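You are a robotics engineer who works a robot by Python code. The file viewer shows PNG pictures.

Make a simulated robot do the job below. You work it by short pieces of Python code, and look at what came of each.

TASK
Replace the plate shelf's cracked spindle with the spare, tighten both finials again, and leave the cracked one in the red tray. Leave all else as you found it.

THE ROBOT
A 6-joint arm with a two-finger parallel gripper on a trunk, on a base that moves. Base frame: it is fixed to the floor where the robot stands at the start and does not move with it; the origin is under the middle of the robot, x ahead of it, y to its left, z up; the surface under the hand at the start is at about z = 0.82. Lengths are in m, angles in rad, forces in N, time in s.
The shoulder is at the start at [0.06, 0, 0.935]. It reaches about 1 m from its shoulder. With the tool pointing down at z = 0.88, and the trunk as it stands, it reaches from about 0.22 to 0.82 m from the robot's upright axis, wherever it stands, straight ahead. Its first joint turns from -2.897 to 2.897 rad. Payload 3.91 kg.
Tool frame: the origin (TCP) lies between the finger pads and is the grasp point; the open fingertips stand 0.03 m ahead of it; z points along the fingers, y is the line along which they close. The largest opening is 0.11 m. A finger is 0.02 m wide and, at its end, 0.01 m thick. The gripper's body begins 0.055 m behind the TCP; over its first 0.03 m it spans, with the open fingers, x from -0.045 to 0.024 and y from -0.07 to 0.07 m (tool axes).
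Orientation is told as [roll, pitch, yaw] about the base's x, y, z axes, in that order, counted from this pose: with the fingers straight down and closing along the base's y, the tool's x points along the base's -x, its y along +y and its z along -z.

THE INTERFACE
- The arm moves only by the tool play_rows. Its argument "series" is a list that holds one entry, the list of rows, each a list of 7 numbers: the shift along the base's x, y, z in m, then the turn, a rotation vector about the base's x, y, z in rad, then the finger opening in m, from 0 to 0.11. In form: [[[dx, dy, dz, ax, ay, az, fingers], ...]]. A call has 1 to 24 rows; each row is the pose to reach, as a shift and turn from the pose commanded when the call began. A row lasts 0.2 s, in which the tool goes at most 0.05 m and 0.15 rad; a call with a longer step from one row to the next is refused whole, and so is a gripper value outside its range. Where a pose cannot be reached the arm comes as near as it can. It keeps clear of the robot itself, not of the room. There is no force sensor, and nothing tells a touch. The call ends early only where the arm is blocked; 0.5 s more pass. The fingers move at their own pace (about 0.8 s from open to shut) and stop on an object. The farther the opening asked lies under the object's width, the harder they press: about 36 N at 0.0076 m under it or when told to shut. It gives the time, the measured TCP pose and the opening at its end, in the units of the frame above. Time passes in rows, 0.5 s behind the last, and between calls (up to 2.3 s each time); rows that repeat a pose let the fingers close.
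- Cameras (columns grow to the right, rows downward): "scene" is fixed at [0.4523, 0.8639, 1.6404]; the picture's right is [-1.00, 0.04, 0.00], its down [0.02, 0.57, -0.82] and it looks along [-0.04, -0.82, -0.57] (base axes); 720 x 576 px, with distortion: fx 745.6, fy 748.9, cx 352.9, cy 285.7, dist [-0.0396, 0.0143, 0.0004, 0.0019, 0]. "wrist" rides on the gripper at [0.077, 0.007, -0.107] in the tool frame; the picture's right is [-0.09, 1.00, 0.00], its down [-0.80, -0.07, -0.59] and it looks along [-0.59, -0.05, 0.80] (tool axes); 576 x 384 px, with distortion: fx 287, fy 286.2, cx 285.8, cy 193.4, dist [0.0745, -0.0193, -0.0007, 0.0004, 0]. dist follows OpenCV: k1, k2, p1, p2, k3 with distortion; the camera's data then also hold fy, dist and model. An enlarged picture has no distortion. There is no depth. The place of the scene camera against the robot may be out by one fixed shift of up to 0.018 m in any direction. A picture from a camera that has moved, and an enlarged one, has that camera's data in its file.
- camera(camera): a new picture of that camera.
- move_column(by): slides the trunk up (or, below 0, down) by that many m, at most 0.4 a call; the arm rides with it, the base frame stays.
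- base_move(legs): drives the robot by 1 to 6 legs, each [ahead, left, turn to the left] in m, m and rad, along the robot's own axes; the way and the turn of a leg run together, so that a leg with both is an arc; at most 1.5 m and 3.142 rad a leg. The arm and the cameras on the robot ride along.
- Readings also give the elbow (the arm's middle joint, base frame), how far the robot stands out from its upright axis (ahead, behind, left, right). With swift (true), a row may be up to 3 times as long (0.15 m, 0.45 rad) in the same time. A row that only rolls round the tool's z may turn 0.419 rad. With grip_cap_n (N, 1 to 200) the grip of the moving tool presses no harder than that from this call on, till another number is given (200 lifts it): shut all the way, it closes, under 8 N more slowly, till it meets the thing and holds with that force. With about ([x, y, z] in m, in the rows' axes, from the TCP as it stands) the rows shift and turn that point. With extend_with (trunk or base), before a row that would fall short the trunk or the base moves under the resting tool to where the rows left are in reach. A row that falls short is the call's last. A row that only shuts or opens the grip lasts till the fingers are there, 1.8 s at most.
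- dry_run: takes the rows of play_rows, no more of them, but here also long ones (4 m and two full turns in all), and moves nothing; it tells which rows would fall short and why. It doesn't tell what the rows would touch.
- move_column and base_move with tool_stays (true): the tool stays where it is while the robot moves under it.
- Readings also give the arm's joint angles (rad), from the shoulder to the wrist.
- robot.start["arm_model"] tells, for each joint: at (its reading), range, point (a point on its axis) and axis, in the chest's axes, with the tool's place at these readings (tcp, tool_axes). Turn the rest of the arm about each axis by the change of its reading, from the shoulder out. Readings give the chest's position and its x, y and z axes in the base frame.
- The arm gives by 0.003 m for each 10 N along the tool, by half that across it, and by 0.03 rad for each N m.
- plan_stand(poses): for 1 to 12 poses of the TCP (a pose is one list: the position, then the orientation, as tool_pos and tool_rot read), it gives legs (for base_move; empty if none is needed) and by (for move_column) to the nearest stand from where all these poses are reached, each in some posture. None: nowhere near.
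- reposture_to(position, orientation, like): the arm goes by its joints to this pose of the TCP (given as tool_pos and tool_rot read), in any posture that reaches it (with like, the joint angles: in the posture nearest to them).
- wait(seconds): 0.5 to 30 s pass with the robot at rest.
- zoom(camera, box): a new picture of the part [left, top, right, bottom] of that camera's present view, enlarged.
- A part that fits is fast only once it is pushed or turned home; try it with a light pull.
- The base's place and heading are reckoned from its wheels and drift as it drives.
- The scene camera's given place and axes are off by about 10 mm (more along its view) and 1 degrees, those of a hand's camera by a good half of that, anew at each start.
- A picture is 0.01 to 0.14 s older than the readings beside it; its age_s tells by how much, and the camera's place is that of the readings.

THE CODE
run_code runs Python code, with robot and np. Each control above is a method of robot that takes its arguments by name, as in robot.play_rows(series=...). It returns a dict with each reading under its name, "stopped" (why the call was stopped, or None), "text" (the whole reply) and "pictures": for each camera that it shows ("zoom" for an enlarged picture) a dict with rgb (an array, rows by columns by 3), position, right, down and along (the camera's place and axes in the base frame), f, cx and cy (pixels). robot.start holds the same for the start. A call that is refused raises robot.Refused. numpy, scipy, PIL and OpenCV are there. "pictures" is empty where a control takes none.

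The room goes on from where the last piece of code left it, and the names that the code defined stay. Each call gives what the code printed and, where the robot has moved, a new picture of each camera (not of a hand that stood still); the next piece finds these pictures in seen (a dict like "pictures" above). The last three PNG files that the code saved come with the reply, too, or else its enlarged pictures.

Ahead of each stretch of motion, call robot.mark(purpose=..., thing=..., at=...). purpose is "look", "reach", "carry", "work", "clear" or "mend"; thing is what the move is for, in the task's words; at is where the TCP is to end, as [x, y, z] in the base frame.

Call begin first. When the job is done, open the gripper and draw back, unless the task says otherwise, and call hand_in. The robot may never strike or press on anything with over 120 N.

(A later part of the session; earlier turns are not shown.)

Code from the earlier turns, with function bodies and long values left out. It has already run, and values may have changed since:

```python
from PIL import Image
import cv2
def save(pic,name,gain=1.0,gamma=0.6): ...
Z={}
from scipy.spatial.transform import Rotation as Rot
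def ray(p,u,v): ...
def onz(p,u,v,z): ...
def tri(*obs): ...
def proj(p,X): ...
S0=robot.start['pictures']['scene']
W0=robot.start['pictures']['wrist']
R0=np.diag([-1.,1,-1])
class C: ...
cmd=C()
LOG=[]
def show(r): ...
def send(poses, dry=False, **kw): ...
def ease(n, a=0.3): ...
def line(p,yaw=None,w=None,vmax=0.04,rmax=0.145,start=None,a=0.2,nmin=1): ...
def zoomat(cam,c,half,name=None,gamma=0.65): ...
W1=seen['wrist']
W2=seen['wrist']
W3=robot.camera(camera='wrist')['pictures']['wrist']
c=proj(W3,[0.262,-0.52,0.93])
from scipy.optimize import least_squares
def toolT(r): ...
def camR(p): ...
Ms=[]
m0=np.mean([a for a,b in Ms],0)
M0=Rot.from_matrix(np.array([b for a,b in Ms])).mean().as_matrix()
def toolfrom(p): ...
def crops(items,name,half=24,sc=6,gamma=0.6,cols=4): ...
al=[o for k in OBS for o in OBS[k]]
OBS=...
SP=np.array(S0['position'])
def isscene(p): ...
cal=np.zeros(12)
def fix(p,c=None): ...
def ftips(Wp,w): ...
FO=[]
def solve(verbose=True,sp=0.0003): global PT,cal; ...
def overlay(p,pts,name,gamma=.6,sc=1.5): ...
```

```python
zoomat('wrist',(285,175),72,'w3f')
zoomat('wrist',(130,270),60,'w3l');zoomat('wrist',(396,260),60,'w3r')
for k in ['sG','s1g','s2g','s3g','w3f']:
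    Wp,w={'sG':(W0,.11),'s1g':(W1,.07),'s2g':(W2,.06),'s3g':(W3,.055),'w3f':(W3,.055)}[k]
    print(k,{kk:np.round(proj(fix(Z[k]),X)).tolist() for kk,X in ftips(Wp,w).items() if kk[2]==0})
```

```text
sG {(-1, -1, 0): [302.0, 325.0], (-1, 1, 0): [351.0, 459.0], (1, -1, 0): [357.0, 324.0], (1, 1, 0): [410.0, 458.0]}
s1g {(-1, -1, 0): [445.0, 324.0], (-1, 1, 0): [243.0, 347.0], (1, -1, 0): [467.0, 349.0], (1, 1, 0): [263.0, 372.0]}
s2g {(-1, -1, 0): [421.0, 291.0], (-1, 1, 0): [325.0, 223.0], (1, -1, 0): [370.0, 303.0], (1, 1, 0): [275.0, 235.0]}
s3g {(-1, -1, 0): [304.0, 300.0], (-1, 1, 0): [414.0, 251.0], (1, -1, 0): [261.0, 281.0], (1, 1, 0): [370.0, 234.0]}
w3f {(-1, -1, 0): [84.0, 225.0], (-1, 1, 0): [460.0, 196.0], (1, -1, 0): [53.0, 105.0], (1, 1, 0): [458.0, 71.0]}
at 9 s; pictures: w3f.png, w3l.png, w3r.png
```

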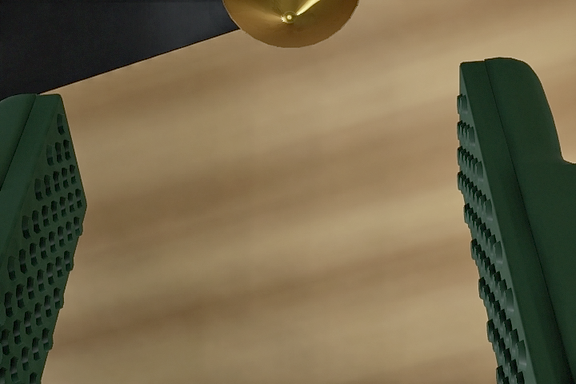

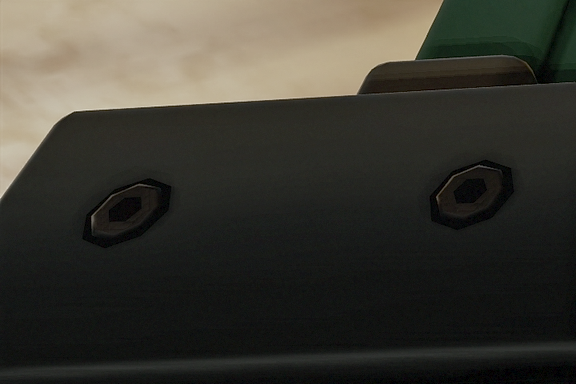

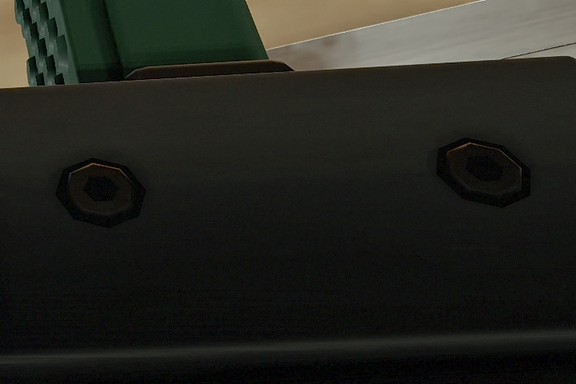

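```python
def fing(sx,sy,w): return lambda g: np.array([sx*g[0],sy*(w/2+g[1]),0.03])
def screw(s,i): return lambda g: np.array([g[2],s*g[4+i],g[3]])
TO=[(Z['w3f'],W3,fing(1,-1,.055),61,94),(Z['w3f'],W3,fing(-1,-1,.055),87,206),(Z['w3f'],W3,fing(1,1,.055),460,62),
(Z['sG'],W0,fing(-1,-1,.11),302,344),(Z['sG'],W0,fing(1,-1,.11),355,343),
(Z['s1g'],W1,fing(1,1,.07),261,392),(Z['s1g'],W1,fing(-1,-1,.07),447,344),(Z['s1g'],W1,fing(1,-1,.07),468,367),
(Z['s2g'],W2,fing(-1,1,.06),324,241),(Z['s2g'],W2,fing(1,1,.06),275,251),(Z['s2g'],W2,fing(1,-1,.06),372,319),
(Z['s3g'],W3,fing(1,1,.055),377,258),(Z['s3g'],W3,fing(-1,1,.055),418,273),(Z['s3g'],W3,fing(-1,-1,.055),305,322),
(Z['w3l'],W3,screw(-1,1),127,211),(Z['w3l'],W3,screw(-1,0),472,193),(Z['w3r'],W3,screw(1,0),101,191),(Z['w3r'],W3,screw(1,1),484,171),
(Z['s1g'],W1,screw(1,1),257,132),(Z['s1g'],W1,screw(1,0),321,126),(Z['s1g'],W1,screw(-1,0),473,110),(Z['s1g'],W1,screw(-1,1),535,104),
(Z['s2g'],W2,screw(-1,1),375,76),(Z['s2g'],W2,screw(-1,0),342,54)]
G=np.array([.009,.0005,.022,-.065,.025,.045])
def solve(verbose=True,sp=0.0004):
    global cal,PT,G
    names=list(OBS); X0=[tri(*[(fix(p),u,v) for p,u,v in OBS[k]])[0] for k in names]
    def res(x,det=False):
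        c=x[:12];g=x[12:18];out=[];dd=[]
        for i,k in enumerate(names):
            X=x[18+3*i:21+3*i]
            for p,u,v in OBS[k]:
                q=fix(p,c); e=proj(q,X)-[u,v]; D=np.linalg.norm(X-q['position'])
                s=np.hypot(1.0,p['f']*sp/D); out+=list(e/s); dd.append((k,'S' if isscene(p) else 'w',e*D/p['f']*1000))
        for p,Wp,fn,u,v in TO:
            t,R=toolfrom(Wp if isscene(p) else p); X=t+R@fn(g)
            q=fix(p,c); e=proj(q,X)-[u,v]; D=np.linalg.norm(X-q['position']); out+=list(e*D/p['f']/(0.0007 if isscene(p) else 0.0003)); dd.append(('F','S' if isscene(p) else 'w',e*D/p['f']*1000))
        out+=list(c[:3]/.005)+list(c[3:6]/.008)+list(c[6:9]/.015)+list(c[9:]/.015)+[(g[0]-.0095)/.001,g[1]/.001]
        return dd if det else np.array(out)
    s=least_squares(res,np.r_[cal,G,np.ravel(X0)],x_scale=0.001)
    cal=s.x[:12];G=s.x[12:18]; PT={k:s.x[18+3*i:21+3*i] for i,k in enumerate(names)}
    cov=np.linalg.inv(s.jac.T@s.jac); sd=np.sqrt(np.diag(cov))
    print('cost',s.cost,'n',len(s.fun),'\ncal',cal,'\nsd ',sd[:12],'\nG',G)
    for i,k in enumerate(names): print(k,PT[k],sd[18+3*i:21+3*i])
    if verbose:
        for d in res(s.x,True): print(d[0],d[1],np.round(d[2],1),end='; ')
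solve()
for p,r in zip([W0,W1,W2,W3],[robot.start]+LOG[:3]):
    t,R=toolfrom(p); print('\n',t,Rot.from_matrix(R@R0.T).as_euler('xyz'),r['tool_pos'],r['tool_rot'],end='')
```

```text
cost 39.91206274192216 n 108 
cal [ 0.0046 -0.0027 -0.0116 -0.0105 -0.0089  0.0002  0.0018  0.0083  0.0028 -0.0001  0.0185  0.002 ] 
sd  [0.0002 0.0004 0.0008 0.0019 0.0014 0.002  0.005  0.0054 0.0058 0.0033 0.0028 0.0036] 
G [ 0.0096  0.0007  0.0234 -0.0641  0.0251  0.0458]
tipA [ 0.2616 -0.5269  0.9413] [0.0002 0.0003 0.0005]
railAft [ 0.2427 -0.5343  0.9121] [0.0003 0.0003 0.0006]
railAbt [ 0.2611 -0.5475  0.9106] [0.0005 0.0004 0.0012]
brdAft [ 0.229  -0.5343  0.8392] [0.0003 0.0003 0.0008]
brdAbt [ 0.35   -0.6194  0.8401] [0.0006 0.001  0.0013]
tc1 [-0.0291 -0.5136  0.8193] [0.0018 0.0011 0.0021]
tc2 [ 0.4421 -0.8466  0.8202] [0.0027 0.0049 0.0038]
tipA w [-0.1  0.3]; tipA w [-0.3  0.2]; tipA w [ 0.8 -0.3]; tipA w [0.  0.9]; tipA S [0.  0.9]; railAft w [-0.  -0.4]; railAft w [-0.   0.8]; railAft w [-0.5  0.2]; railAft S [-0.1  0.4]; railAbt w [ 0.5 -0.8]; railAbt w [0.5 0.7]; brdAft w [ 0.2 -0.6]; brdAft w [-0.1  0.8]; brdAft w [-0.5  0.1]; brdAft S [-0.1  0. ]; brdAbt w [ 0.4 -0.9]; brdAbt w [-0.5 -0.1]; brdAbt S [ 0.6 -0.1]; tc1 w [-0.5  1.8]; tc1 w [-1.8  0. ]; tc1 S [1.9 0.8]; tc2 w [ 0.2 -0.5]; tc2 S [-0.4 -0.9]; F w [-0.  -0.2]; F w [ 0.1 -0.3]; F w [-0.  -0.2]; F S [-0.2 -0.4]; F S [-0.3 -0.3]; F S [-0.1 -0.1]; F S [0.  0.2]; F S [0.1 0.4]; F S [0.1 0.3]; F S [0.5 0.7]; F S [0.3 1.3]; F S [-1. -2.]; F S [-0.9 -1.3]; F S [-0.7 -1.2]; F w [-0.   0.1]; F w [-0.1  0.1]; F w [-0.1 -0.1]; F w [-0.1 -0.1]; F S [ 0.3 -0.2]; F S [ 0.1 -0.3]; F S [ 0.2 -0. ]; F S [ 0.1 -0.1]; F S [0.4 0.4]; F S [-0.1  0.3]; 
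 [ 0.2133 -0.3826  1.0801] [ 0.0014 -0.0005 -0.0001] [0.2125, -0.3825, 1.0797] [0.001, 0.0, 0.0]
 [ 0.2457 -0.4677  1.0507] [ 0.0019  0.0033 -1.3503] [0.2455, -0.4688, 1.0511] [0.0, 0.001, -1.349]
 [ 0.2616 -0.507   1.0207] [ 0.0023 -0.0006 -2.6984] [0.2628, -0.5078, 1.0209] [0.007, 0.0, -2.698]
 [ 0.2622 -0.5223  1.0015] [-0.0017 -0.0053  2.2808] [0.2625, -0.5214, 1.0012] [-0.004, -0.004, 2.279]
at 9 s; pictures: none, as the robot has not moved
```

```python
cmd.p=cmd.p+np.array([0.0007,0.0013,0.001])
A=np.array([0.2616,-0.5269])
r=send(line([*A,0.9450],-4.0,0.045,vmax=0.02))
W4=robot.camera(camera='wrist')['pictures']['wrist']
zoomat('wrist',(285,160),72,'w4a')
zoomat('scene',(402,180),50,'s4g')
t,R=toolfrom(W4);print(t,Rot.from_matrix(R@R0.T).as_euler('xyz'))
```

```text
t 10.1 pos [0.2619, -0.5278, 0.9446] rot [0.004, 0.002, 2.28] w 0.0451 q [1.087, 0.672, 0.0, 1.194, -0.003, 1.272, 2.915] stopped None | cmd [ 0.2616 -0.5269  0.945 ] -4.0
[ 0.2626 -0.5272  0.9453] [0.0018 0.0003 2.2809]
at 10 s; pictures: scene, wrist, w4a.png, s4g.png
```

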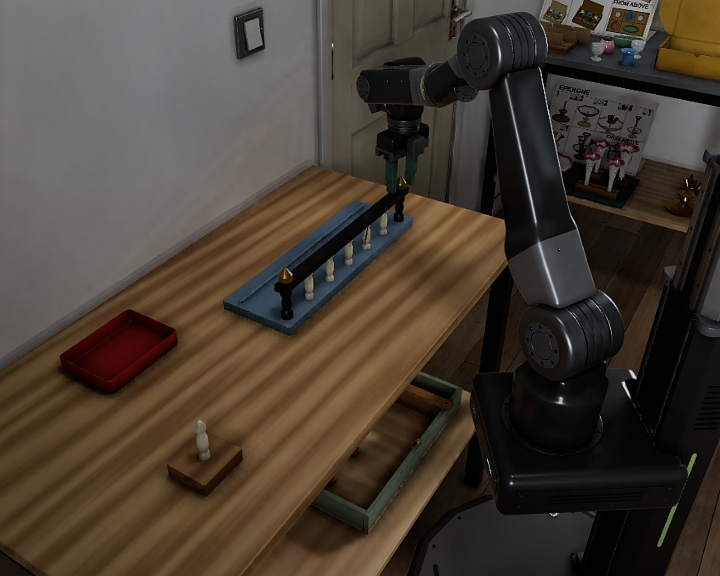

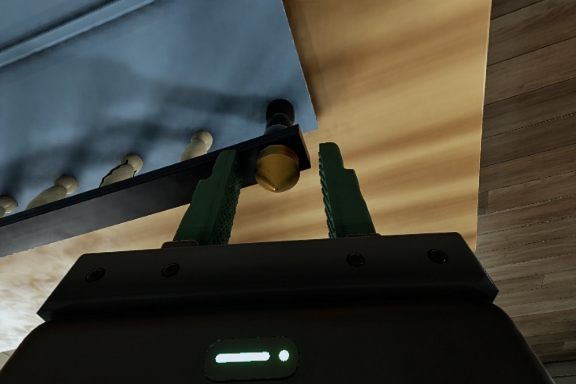

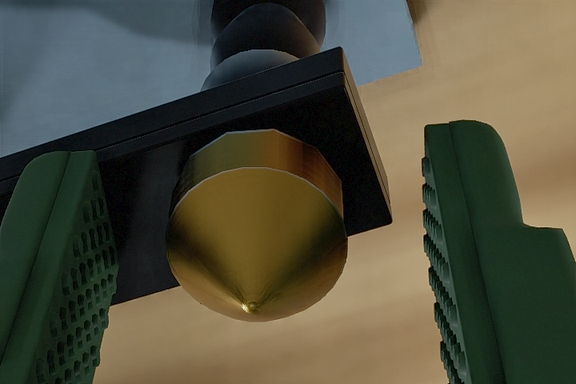

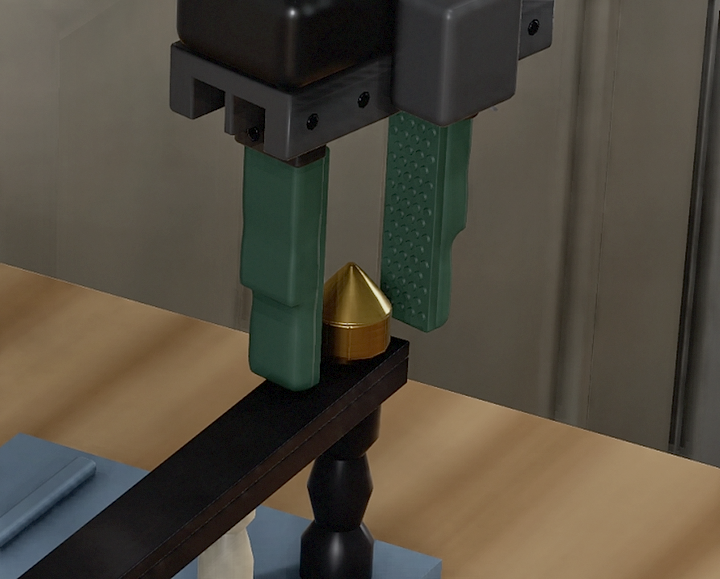

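```python
def intool(p):
    t,R=toolfrom(p); q=fix(p); q['position']=R.T@(q['position']-t)
    for k in('right','down','along'): q[k]=R.T@q[k]
    return q
q=intool(Z['w4a'])
for z in(0.002,0.0037,0.005): print(onz(q,251,308,z))
def fitcircle(q,pts,z):
    P=np.array([onz(q,u,v,z)[:2] for u,v in pts]); a=np.c_[2*P,np.ones(len(P))]; s=np.linalg.lstsq(a,(P**2).sum(1),rcond=None)[0]
    r=np.sqrt(s[2]+s[0]**2+s[1]**2); return s[:2],r,np.abs(np.linalg.norm(P-s[:2],axis=1)-r).max()
sh=[(166,240),(178,203),(210,177),(255,167),(300,177),(335,205),(348,240),(335,285),(300,312),(255,322),(210,310),(178,280)]
for z in (0.016,0.018,0.02,0.022): print(z,fitcircle(q,sh,z))
bt=[(192,155),(226,132),(273,129),(317,149),(342,182)]
for z in (0.03,0.033,0.036): print(z,fitcircle(q,bt,z))
OBS['tipA'].append((Z['w4a'],251,308));OBS['railAft'].append((Z['w4a'],392,222));OBS['brdAft'].append((Z['w4a'],422,67))
TO+=[(Z['s4g'],W4,fing(1,1,.045),382,313),(Z['s4g'],W4,fing(-1,1,.045),428,332),(Z['s4g'],W4,fing(-1,-1,.045),319,383)]
solve(False)
```

```text
[ 0.0003 -0.0011  0.002 ]
[-0.0009 -0.0013  0.0037]
[-0.0018 -0.0014  0.005 ]
0.016 (array([ 0.0002, -0.0008]), np.float64(0.012411191389856765), np.float64(0.0001914036784993866))
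0.018 (array([-0.0011, -0.001 ]), np.float64(0.01260095318184637), np.float64(0.0001943301586320549))
0.02 (array([-0.0024, -0.0012]), np.float64(0.012790714973835954), np.float64(0.0001972566387647666))
0.022 (array([-0.0037, -0.0014]), np.float64(0.012980476765825545), np.float64(0.00020018311889745573))
0.03 (array([-0.0015, -0.0011]), np.float64(0.01256146528997449), np.float64(0.00012115206149296634))
0.033 (array([-0.0033, -0.0014]), np.float64(0.012821702053809425), np.float64(0.0001236619773098968))
0.036 (array([-0.0051, -0.0017]), np.float64(0.013081938817644405), np.float64(0.0001261718931268134))
cost 58.849798601590734 n 120 
cal [ 0.0043 -0.003  -0.0117 -0.0117 -0.0067 -0.0035  0.0064  0.0104  0.0051  0.0017  0.0153  0.0025] 
sd  [0.0002 0.0004 0.0007 0.0018 0.0013 0.0019 0.0048 0.0053 0.0051 0.0031 0.0027 0.0035] 
G [ 0.0096  0.0007  0.0235 -0.064   0.0251  0.0458]
tipA [ 0.2621 -0.5266  0.9417] [0.0002 0.0002 0.0004]
railAft [ 0.2433 -0.534   0.9127] [0.0002 0.0003 0.0004]
railAbt [ 0.2612 -0.5476  0.9106] [0.0004 0.0003 0.0012]
brdAft [ 0.2296 -0.5339  0.8401] [0.0003 0.0003 0.0006]
brdAbt [ 0.3505 -0.6185  0.8412] [0.0005 0.001  0.0011]
tc1 [-0.0287 -0.5148  0.8196] [0.0017 0.0011 0.002 ]
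tc2 [ 0.4431 -0.8439  0.8223] [0.0027 0.0048 0.0037]
at 10 s; pictures: none, as the robot has not moved
```

```python
A=np.array([0.2619,-0.5262])
robot.mark(purpose='work',thing='far finial',at=[*A,0.945])
p=np.array([*A,0.945])
rows=[(p,-4.0,0.0)]*3+[(p,-4.0+d,0.0) for d in (0.04,0.12,0.22,0.30)]
r=send(rows)
W5=robot.camera(camera='wrist')['pictures']['wrist']
zoomat('wrist',(285,160),72,'w5a')
zoomat('scene',(402,180),50,'s5g')
print(proj(fix(S0),PT['brdAft']))
```

```text
t 12.3 pos [0.2626, -0.5268, 0.9441] rot [0.003, 0.002, 2.581] w 0.0234 q [1.087, 0.67, 0.0, 1.196, -0.003, 1.272, 2.618] stopped None | cmd [ 0.2619 -0.5262  0.945 ] -3.7
[413.4997 217.5422]
at 12 s; pictures: scene, wrist, w5a.png, s5g.png
```

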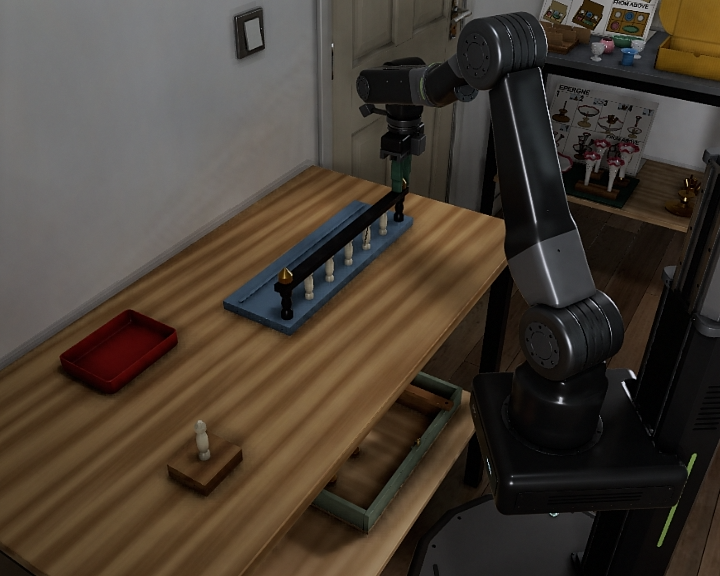

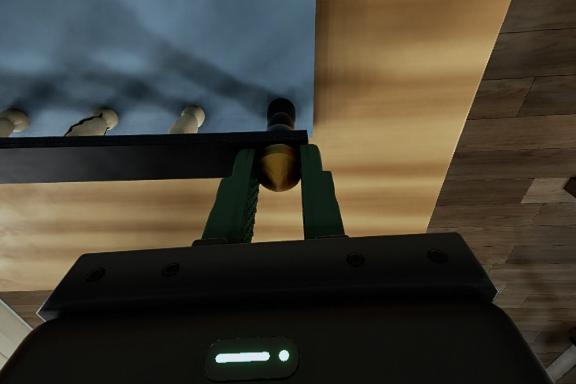

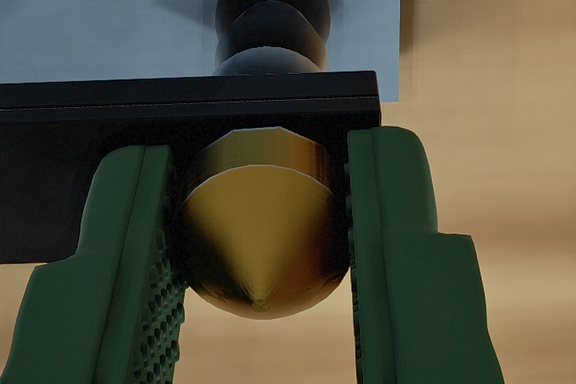

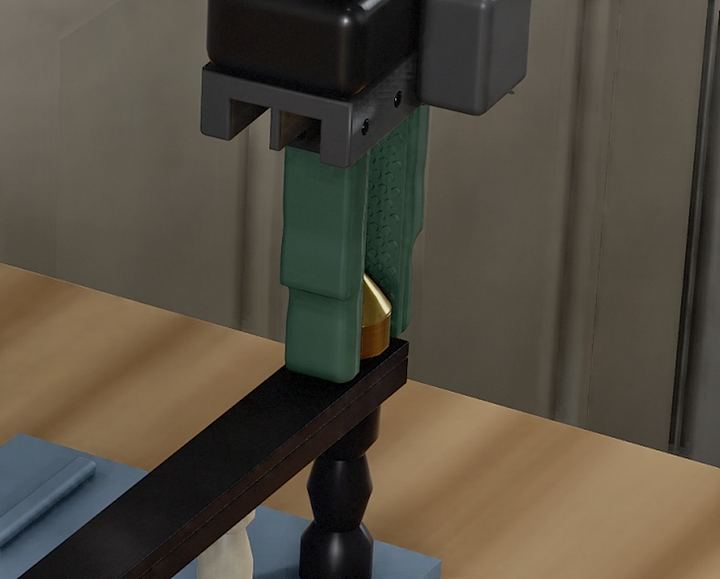

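```python
def turn(yaw,dz=0.,rmax=0.36,w=None):
    return line(cmd.p+[0,0,dz],yaw,w,rmax=rmax,a=0.15)
try:
    r=send(turn(1.8,0.0015))
except robot.Refused as e:
    print(e); r=send(turn(1.8,0.0))
W6=robot.camera(camera='wrist')['pictures']['wrist']
zoomat('wrist',(285,160),72,'w6a')
zoomat('scene',(402,180),50,'s6g')
```

```text
t 16.2 pos [0.263, -0.5258, 0.9452] rot [0.0, 0.0, 1.806] w 0.0234 q [1.087, 0.67, 0.0, 1.192, -0.002, 1.278, -2.89] stopped None | cmd [ 0.2619 -0.5262  0.9465] 1.8
at 16 s; pictures: scene, wrist, w6a.png, s6g.png
```

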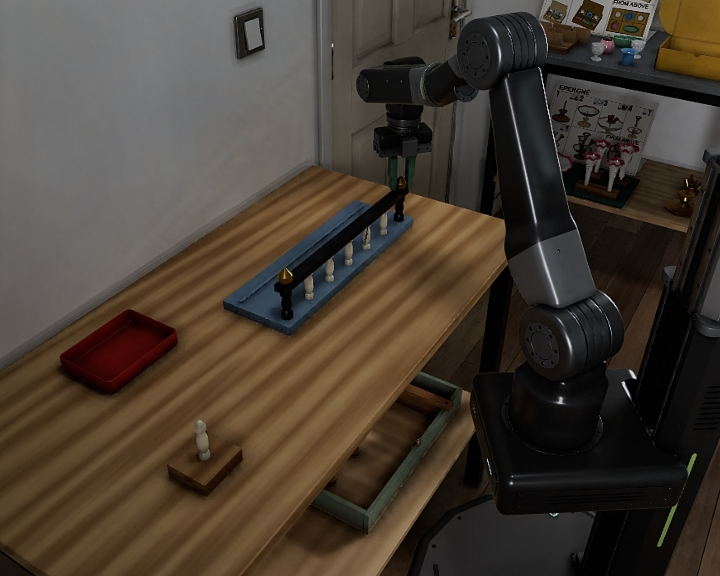

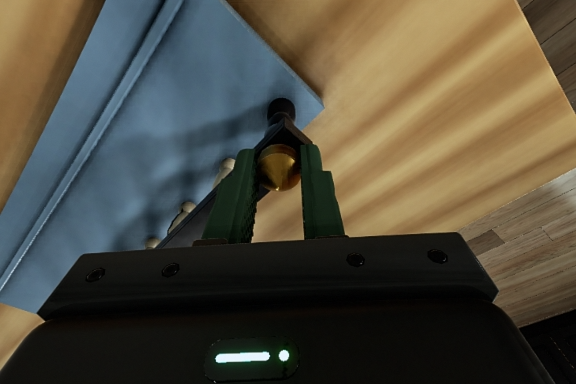

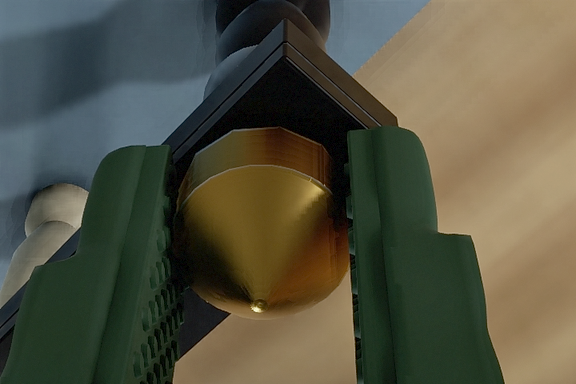

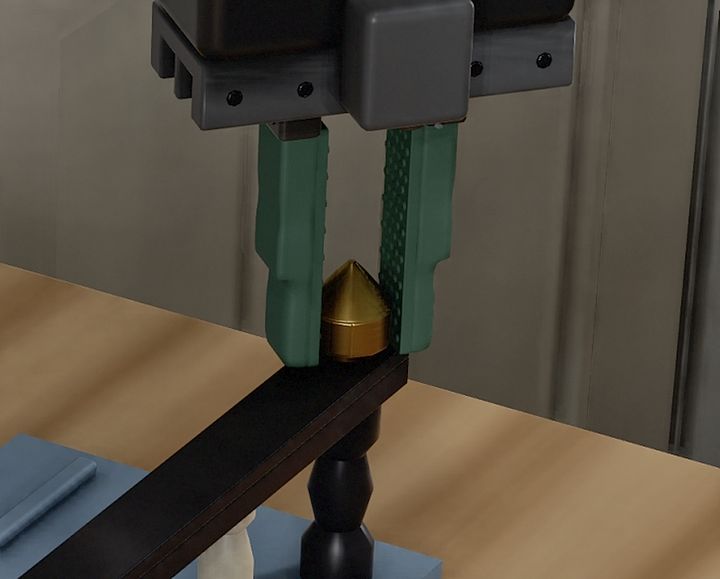

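```python
r=send(line(cmd.p+[0,0,0.0025],vmax=0.002))
zoomat('wrist',(285,160),72,'w7a')
zoomat('scene',(402,180),50,'s7g')
crops([(Z['s4g'],351,300),(Z['s6g'],351,300),(Z['s7g'],351,300)],'c1.png',half=80,sc=3,cols=3)
```

```text
t 16.9 pos [0.2626, -0.5258, 0.9482] rot [0.004, 0.001, 1.802] w 0.0234 q [1.084, 0.665, 0.0, 1.196, -0.005, 1.279, -2.885] stopped None | cmd [ 0.2619 -0.5262  0.949 ] 1.8
at 17 s; pictures: scene, wrist, w7a.png, s7g.png, c1.png
```

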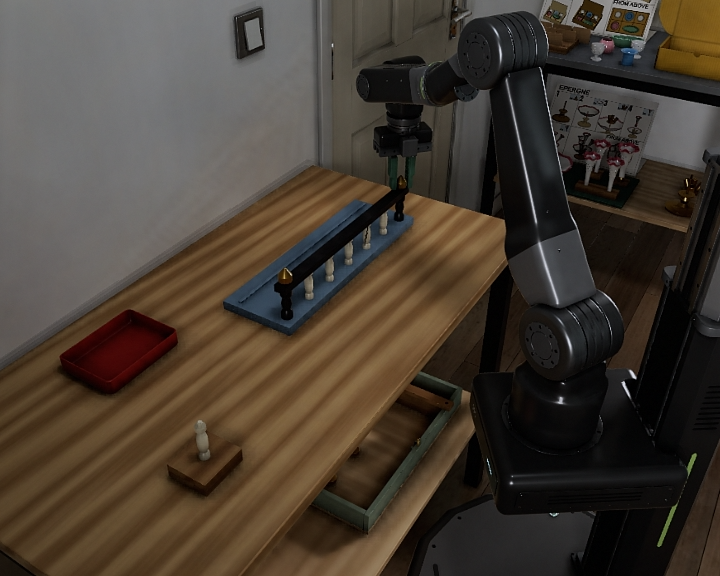

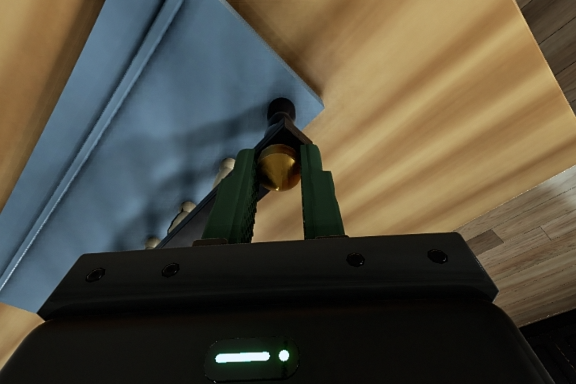

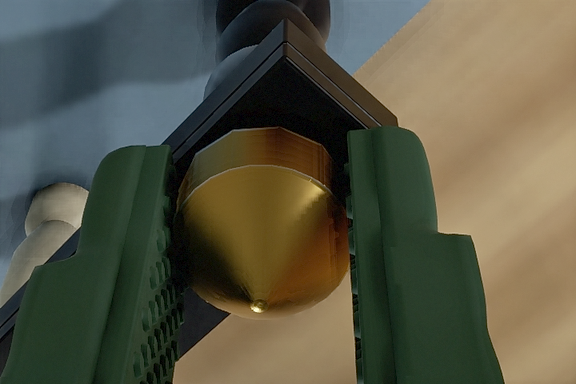

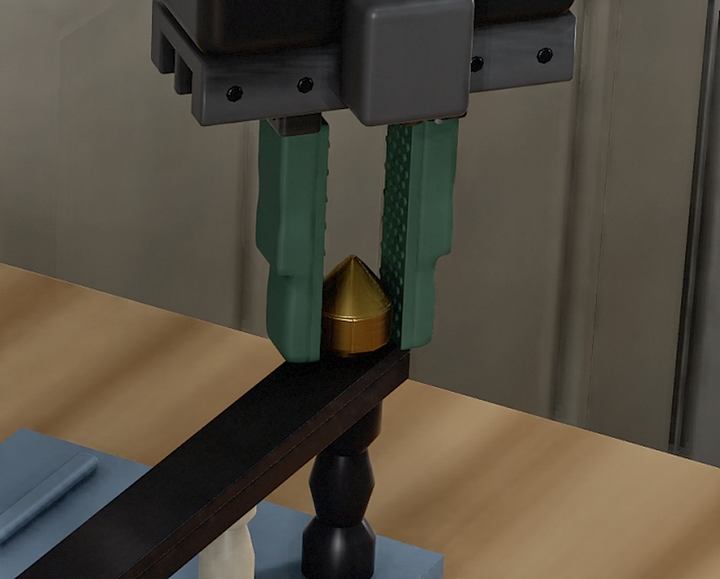

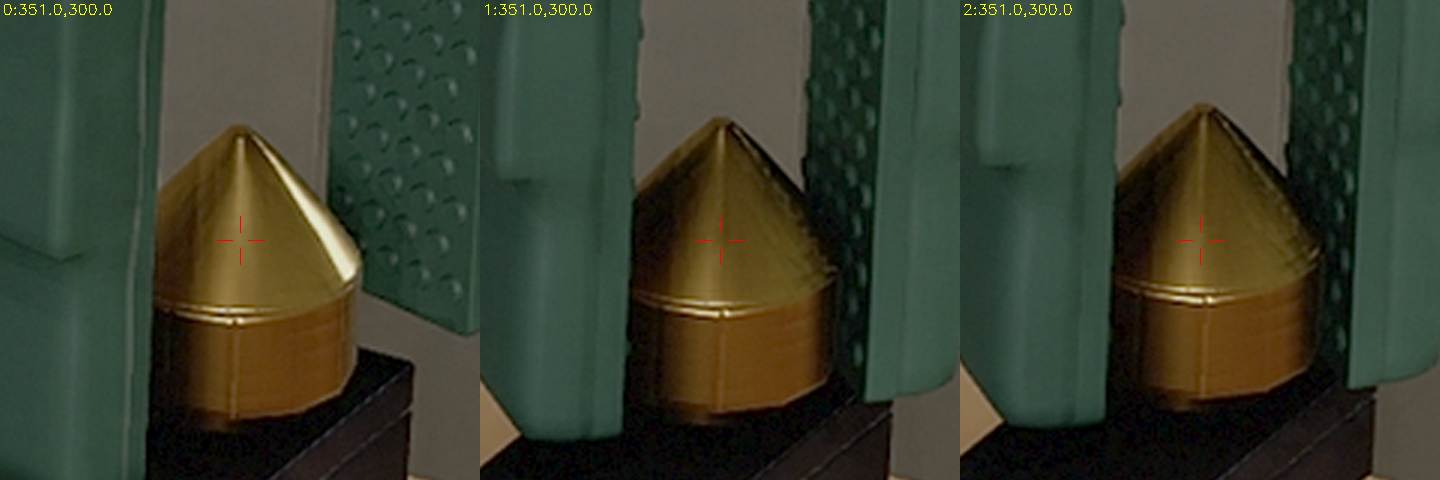

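```python
def seq(*parts):
    # parts: dicts for line(), chained
    out=[];st=(cmd.p,cmd.yaw,cmd.w)
    for k in parts:
        k=dict(k); p=k.pop('p',None); dz=k.pop('dz',0); rep=k.pop('rep',0)
        p=(np.array(st[0]) if p is None else np.array(p,float))+[0,0,dz]
        l=line(p,start=st,**k) if not rep else [(p,st[1],k.get('w',st[2]))]*rep
        out+=l; st=l[-1]
    return out
r=send(seq(dict(p=[*A,0.946],vmax=0.002),dict(w=0.038,rep=1),dict(yaw=-4.0,rmax=0.40,a=0.12)))
r=send(seq(dict(w=0.0,rep=2),dict(yaw=1.8,dz=0.001,rmax=0.38,a=0.12),dict(dz=0.002,vmax=0.002)))
zoomat('wrist',(285,160),72,'w8a')
zoomat('scene',(402,180),50,'s8g')
crops([(Z[k],351,300) for k in('s4g','s6g','s8g')]+[(Z[k],380,500) for k in('s4g','s6g','s8g')],'c1.png',half=80,sc=3,cols=3)
```

```text
t 21.8 pos [0.2616, -0.5252, 0.9465] rot [0.002, 0.002, 2.283] w 0.0373 q [1.086, 0.668, 0.0, 1.196, -0.002, 1.274, 2.915] stopped None | cmd [ 0.2619 -0.5262  0.946 ] -4.0
t 26.7 pos [0.2617, -0.5259, 0.9464] rot [0.0, 0.0, 1.798] w 0.0237 q [1.087, 0.667, 0.0, 1.194, -0.002, 1.279, -2.883] stopped None | cmd [ 0.2619 -0.5262  0.949 ] 1.8
at 27 s; pictures: scene, wrist, w8a.png, s8g.png, c1.png
```

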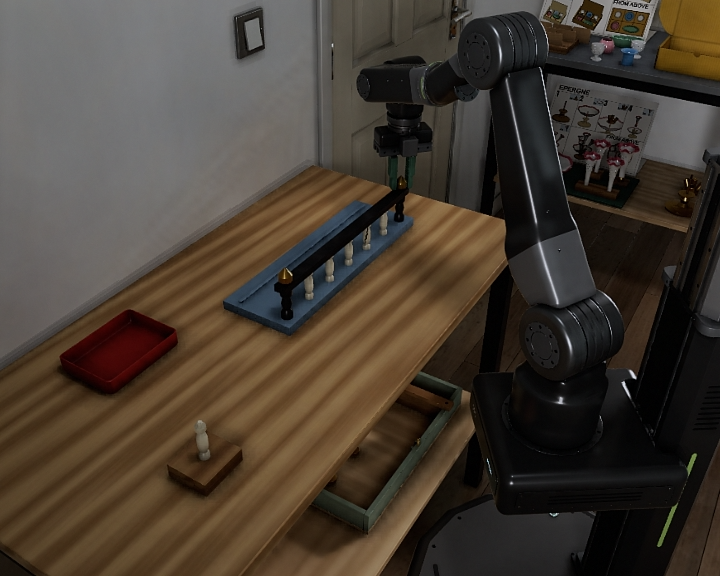

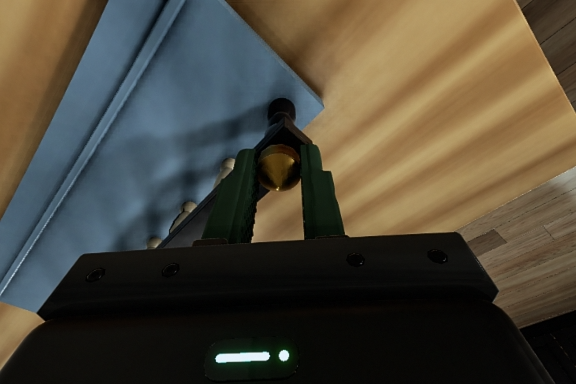

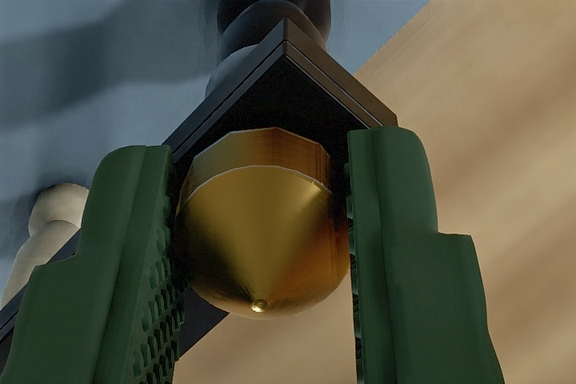

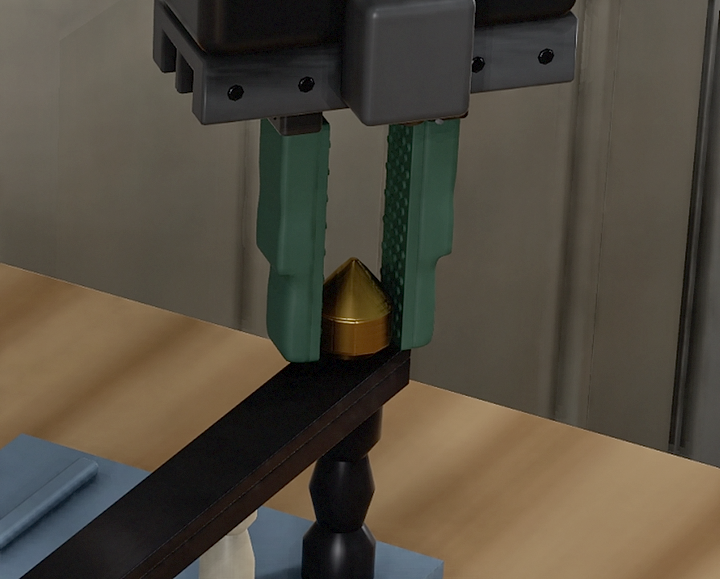

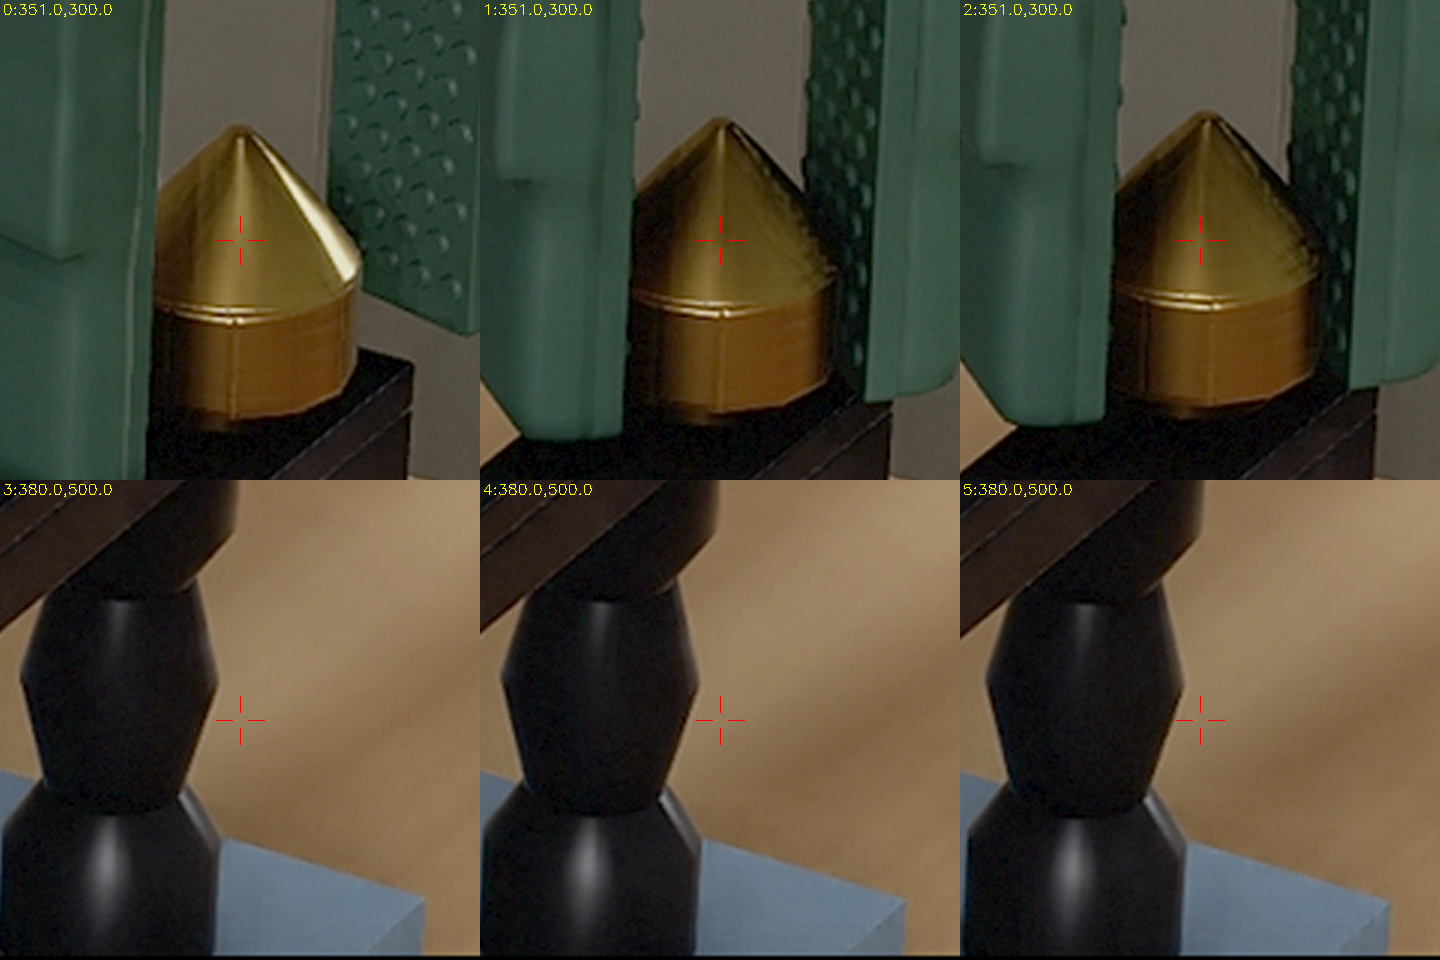

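```python
def shift(a,b,box):
    l,t,rr,bb=box
    ga=cv2.GaussianBlur(cv2.cvtColor(a['rgb'],cv2.COLOR_RGB2GRAY).astype(np.float32),(0,0),1);gb=cv2.GaussianBlur(cv2.cvtColor(b['rgb'],cv2.COLOR_RGB2GRAY).astype(np.float32),(0,0),1)
    m=cv2.matchTemplate(gb[max(t-25,0):bb+25,max(l-25,0):rr+25],ga[t:bb,l:rr],cv2.TM_CCOEFF_NORMED)
    _,mx,_,(x,y)=cv2.minMaxLoc(m)
    def sub(a,b,c): return 0.5*(a-c)/(a-2*b+c)
    try: dx=sub(*m[y,x-1:x+2]);dy=sub(*m[y-1:y+2,x])
    except Exception: dx=dy=0
    return np.round([x+dx-(l-max(l-25,0)),y+dy-(t-max(t-25,0)),mx],2)
for k in('s6g','s7g','s8g'):
    print(k,'tip',shift(Z['s4g'],Z[k],(335,250,370,285)),'shoulder',shift(Z['s4g'],Z[k],(335,315,375,340)),'rail',shift(Z['s4g'],Z[k],(370,370,420,430)),'post',shift(Z['s4g'],Z[k],(300,470,385,530)),'grip',shift(Z['s6g'],Z[k],(200,70,330,130)))
```

```text
s6g tip [-18.    25.     0.38] shoulder [ 0.1  -2.21  0.95] rail [0.04 0.59 1.  ] post [0.26 0.65 1.  ] grip [ 0.01 -0.    1.  ]
s7g tip [-17.07  21.07   0.39] shoulder [ 0.76 -6.77  0.96] rail [ 1.19 -3.53  0.99] post [ 1.66 -4.38  1.  ] grip [ 0.34 -4.45  0.98]
s8g tip [-15.77  23.13   0.4 ] shoulder [ 1.74 -4.37  0.94] rail [1.92 0.9  1.  ] post [1.85 1.05 1.  ] grip [ 1.12 -5.26  0.99]
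at 27 s; pictures: none, as the robot has not moved
```

```python
r=send(seq(dict(p=[*A,0.947],w=0.038,rep=1),dict(yaw=-4.0,rmax=0.40,a=0.12)))
r=send(seq(dict(w=0.0,rep=2),dict(yaw=1.8,dz=0.003,rmax=0.38,a=0.12)))
zoomat('wrist',(285,160),72,'w9a')
zoomat('scene',(402,180),50,'s9g')
for k in('s9g',):
    print(k,'shoulder',shift(Z['s4g'],Z[k],(335,315,375,340)),'rail',shift(Z['s4g'],Z[k],(370,370,420,430)),'post',shift(Z['s4g'],Z[k],(300,470,385,530)),'grip',shift(Z['s6g'],Z[k],(200,70,330,130)))
```

```text
t 30.7 pos [0.2627, -0.5261, 0.9459] rot [0.001, 0.001, 2.281] w 0.0386 q [1.086, 0.667, 0.0, 1.194, -0.002, 1.276, 2.916] stopped None | cmd [ 0.2619 -0.5262  0.947 ] -4.0
t 35.5 pos [0.2631, -0.5269, 0.9469] rot [0.002, 0.001, 1.8] w 0.024 q [1.086, 0.667, 0.0, 1.19, -0.003, 1.281, -2.885] stopped None | cmd [ 0.2619 -0.5262  0.95  ] 1.8
s9g shoulder [ -1.87 -10.84   0.95] rail [-1.79 -1.77  0.99] post [-1.27 -2.64  1.  ] grip [-2.78 -7.93  0.99]
at 35 s; pictures: scene, wrist, w9a.png, s9g.png
```

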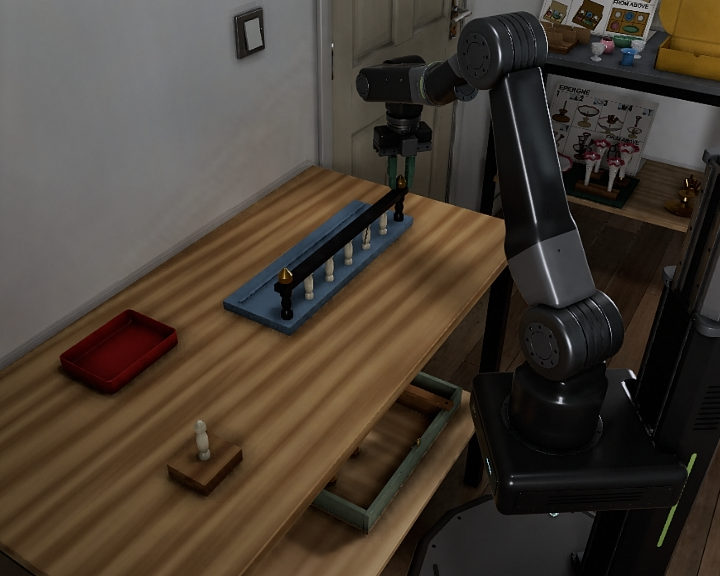

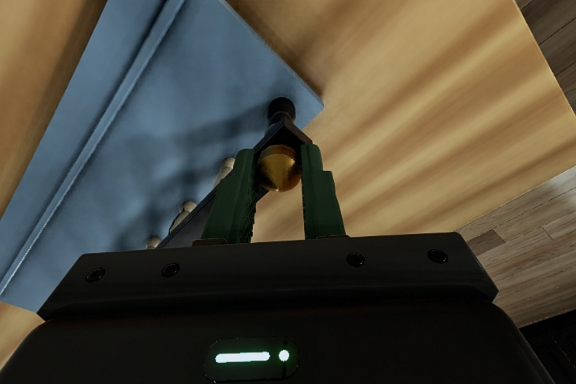

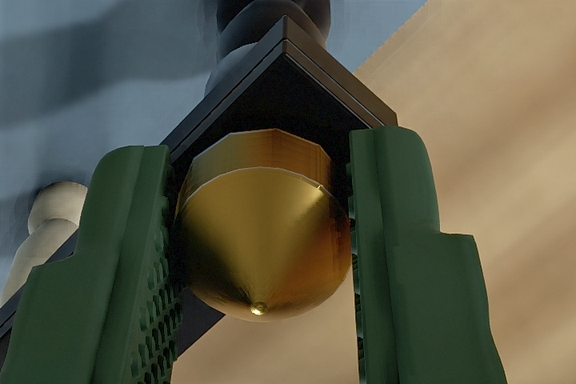

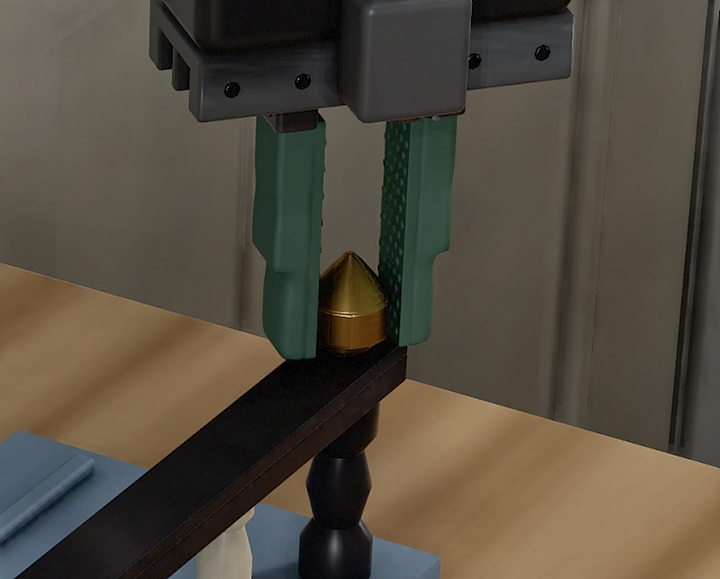

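```python
def meas(k):
    a=shift(Z['s4g'],Z[k],(335,315,375,340));b=shift(Z['s4g'],Z[k],(300,470,385,530))
    print(k,'shoulder',a,'rail',shift(Z['s4g'],Z[k],(370,370,420,430)),'post',b,'grip',shift(Z['s6g'],Z[k],(200,70,330,130)),'rise mm',(b[1]-a[1])*.325)
r=send(seq(dict(p=[*A,0.948],w=0.038,rep=1),dict(yaw=-4.0,rmax=0.40,a=0.12)))
r=send(seq(dict(w=0.0,rep=2),dict(yaw=1.8,dz=0.003,rmax=0.38,a=0.12)))
zoomat('wrist',(285,160),72,'w10a')
zoomat('scene',(402,180),50,'s10g');meas('s10g')
```

```text
t 39.4 pos [0.2626, -0.5268, 0.9467] rot [-0.004, -0.004, 2.283] w 0.038 q [1.087, 0.67, 0.0, 1.187, 0.002, 1.288, 2.913] stopped None | cmd [ 0.2619 -0.5262  0.948 ] -4.0
t 44.2 pos [0.2622, -0.5259, 0.949] rot [0.004, -0.004, 1.8] w 0.0234 q [1.086, 0.665, 0.0, 1.189, -0.003, 1.29, -2.885] stopped None | cmd [ 0.2619 -0.5262  0.951 ] 1.8
s10g shoulder [  0.2  -12.99   0.94] rail [-0.39 -1.42  1.  ] post [ 0.23 -1.59  1.  ] grip [  0.56 -13.12   0.99] rise mm 3.705
at 44 s; pictures: scene, wrist, w10a.png, s10g.png
```

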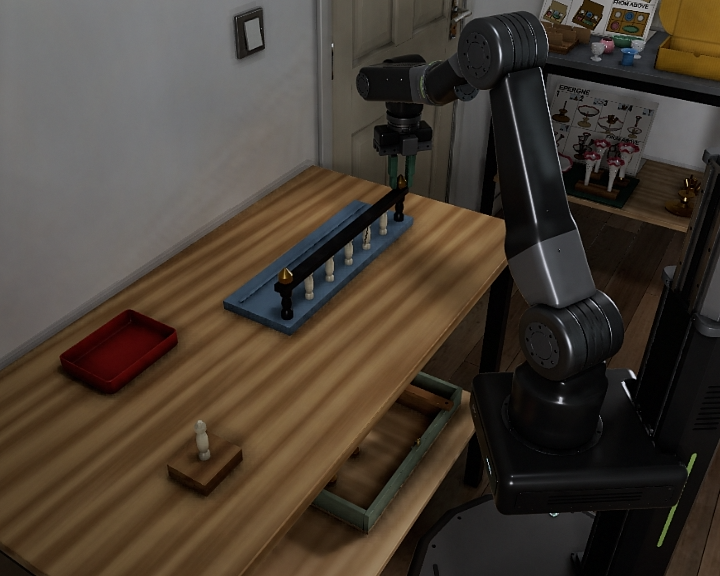

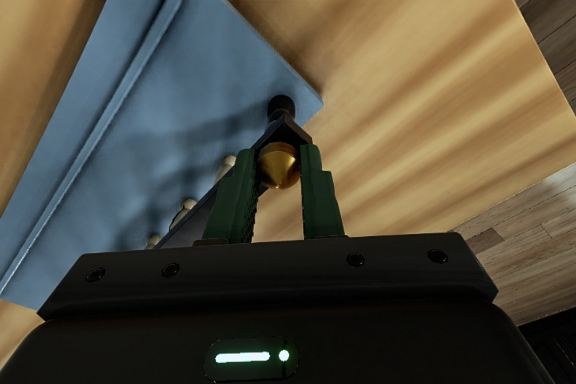

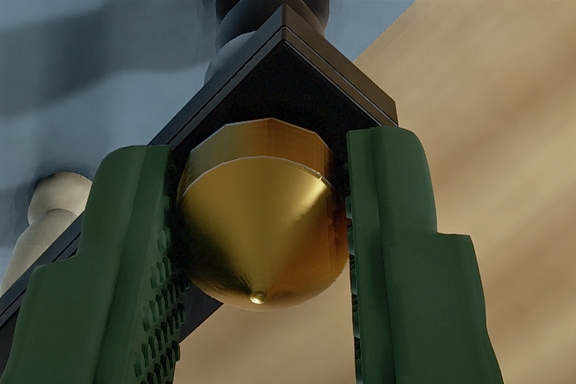

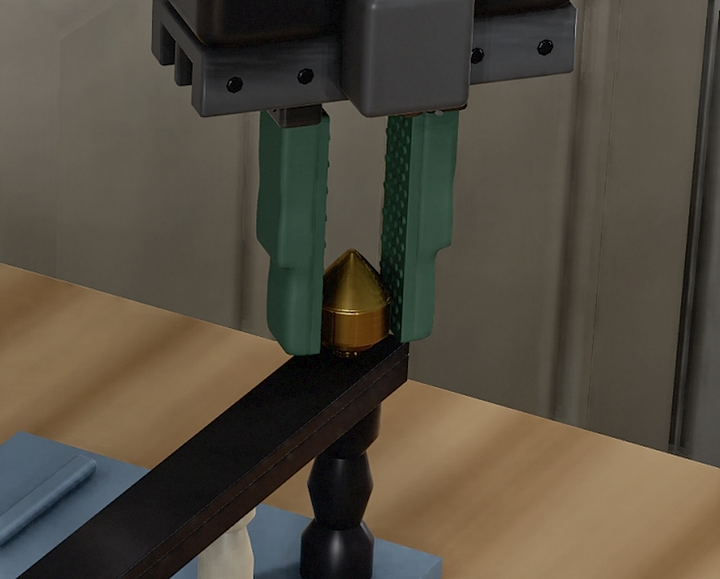

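```python
r=send(seq(dict(p=[*A,0.9485],w=0.038,rep=1),dict(yaw=-4.0,rmax=0.40,a=0.12)))
zoomat('scene',(402,186),25,'s11a',gamma=.5)
r=send(seq(dict(w=0.0,rep=2),dict(yaw=1.8,dz=0.0033,rmax=0.38,a=0.12)))
zoomat('wrist',(285,160),72,'w11a')
zoomat('scene',(402,180),50,'s11g');meas('s11g')
```

```text
t 48.3 pos [0.2622, -0.5259, 0.9488] rot [0.002, 0.001, 2.28] w 0.0384 q [1.086, 0.665, 0.0, 1.194, -0.003, 1.279, 2.916] stopped None | cmd [ 0.2619 -0.5262  0.9485] -4.0
t 53.1 pos [0.2619, -0.5262, 0.9512] rot [-0.004, 0.001, 1.804] w 0.0237 q [1.087, 0.663, 0.0, 1.187, 0.003, 1.29, -2.892] stopped None | cmd [ 0.2619 -0.5262  0.9518] 1.8
s11g shoulder [  0.1  -23.17   0.93] rail [0.81 0.83 1.  ] post [0.45 1.77 1.  ] grip [  1.54 -20.21   0.98] rise mm 8.105500000000001
at 53 s; pictures: scene, wrist, s11a.png, w11a.png, s11g.png
```

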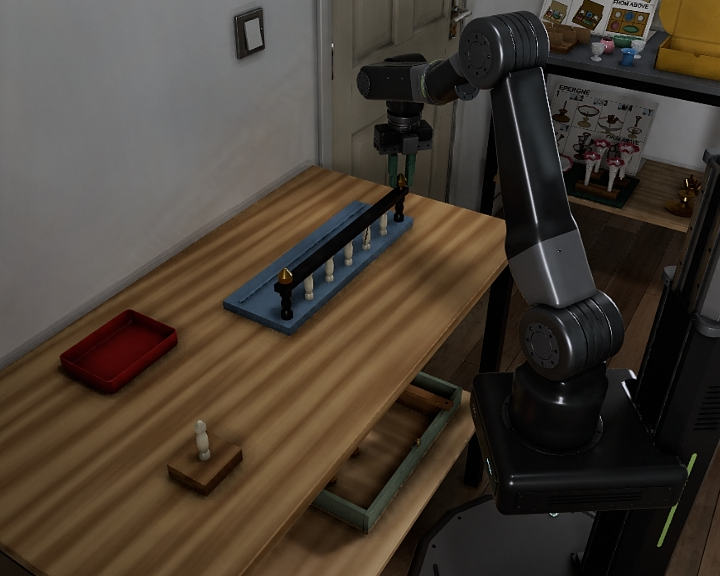

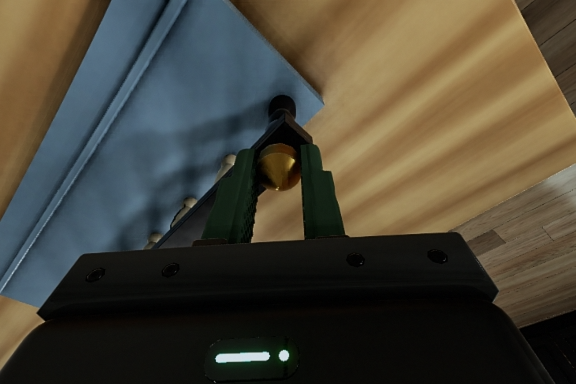

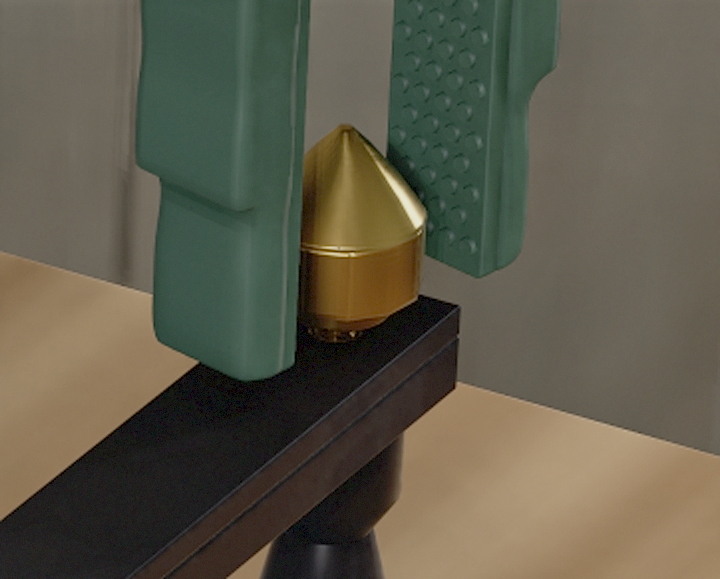

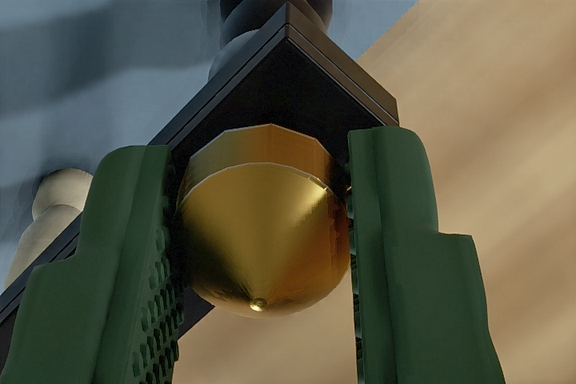

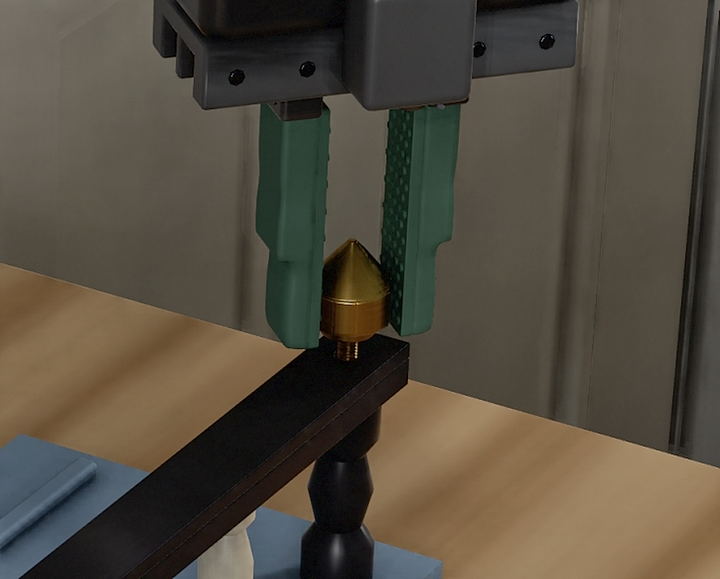

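```python
robot.mark(purpose='carry',thing='far finial',at=[*A,0.98])
r=send(line([*A,0.982],vmax=0.012))
zoomat('wrist',(285,140),72,'w12a')
zoomat('scene',(402,175),40,'s12g',gamma=.5)
```

```text
t 54.1 pos [0.2616, -0.5259, 0.9815] rot [-0.002, -0.001, 1.802] w 0.0237 q [1.087, 0.635, 0.0, 1.141, 0.003, 1.361, -2.89] stopped None | cmd [ 0.2619 -0.5262  0.982 ] 1.8
at 54 s; pictures: scene, wrist, w12a.png, s12g.png
```

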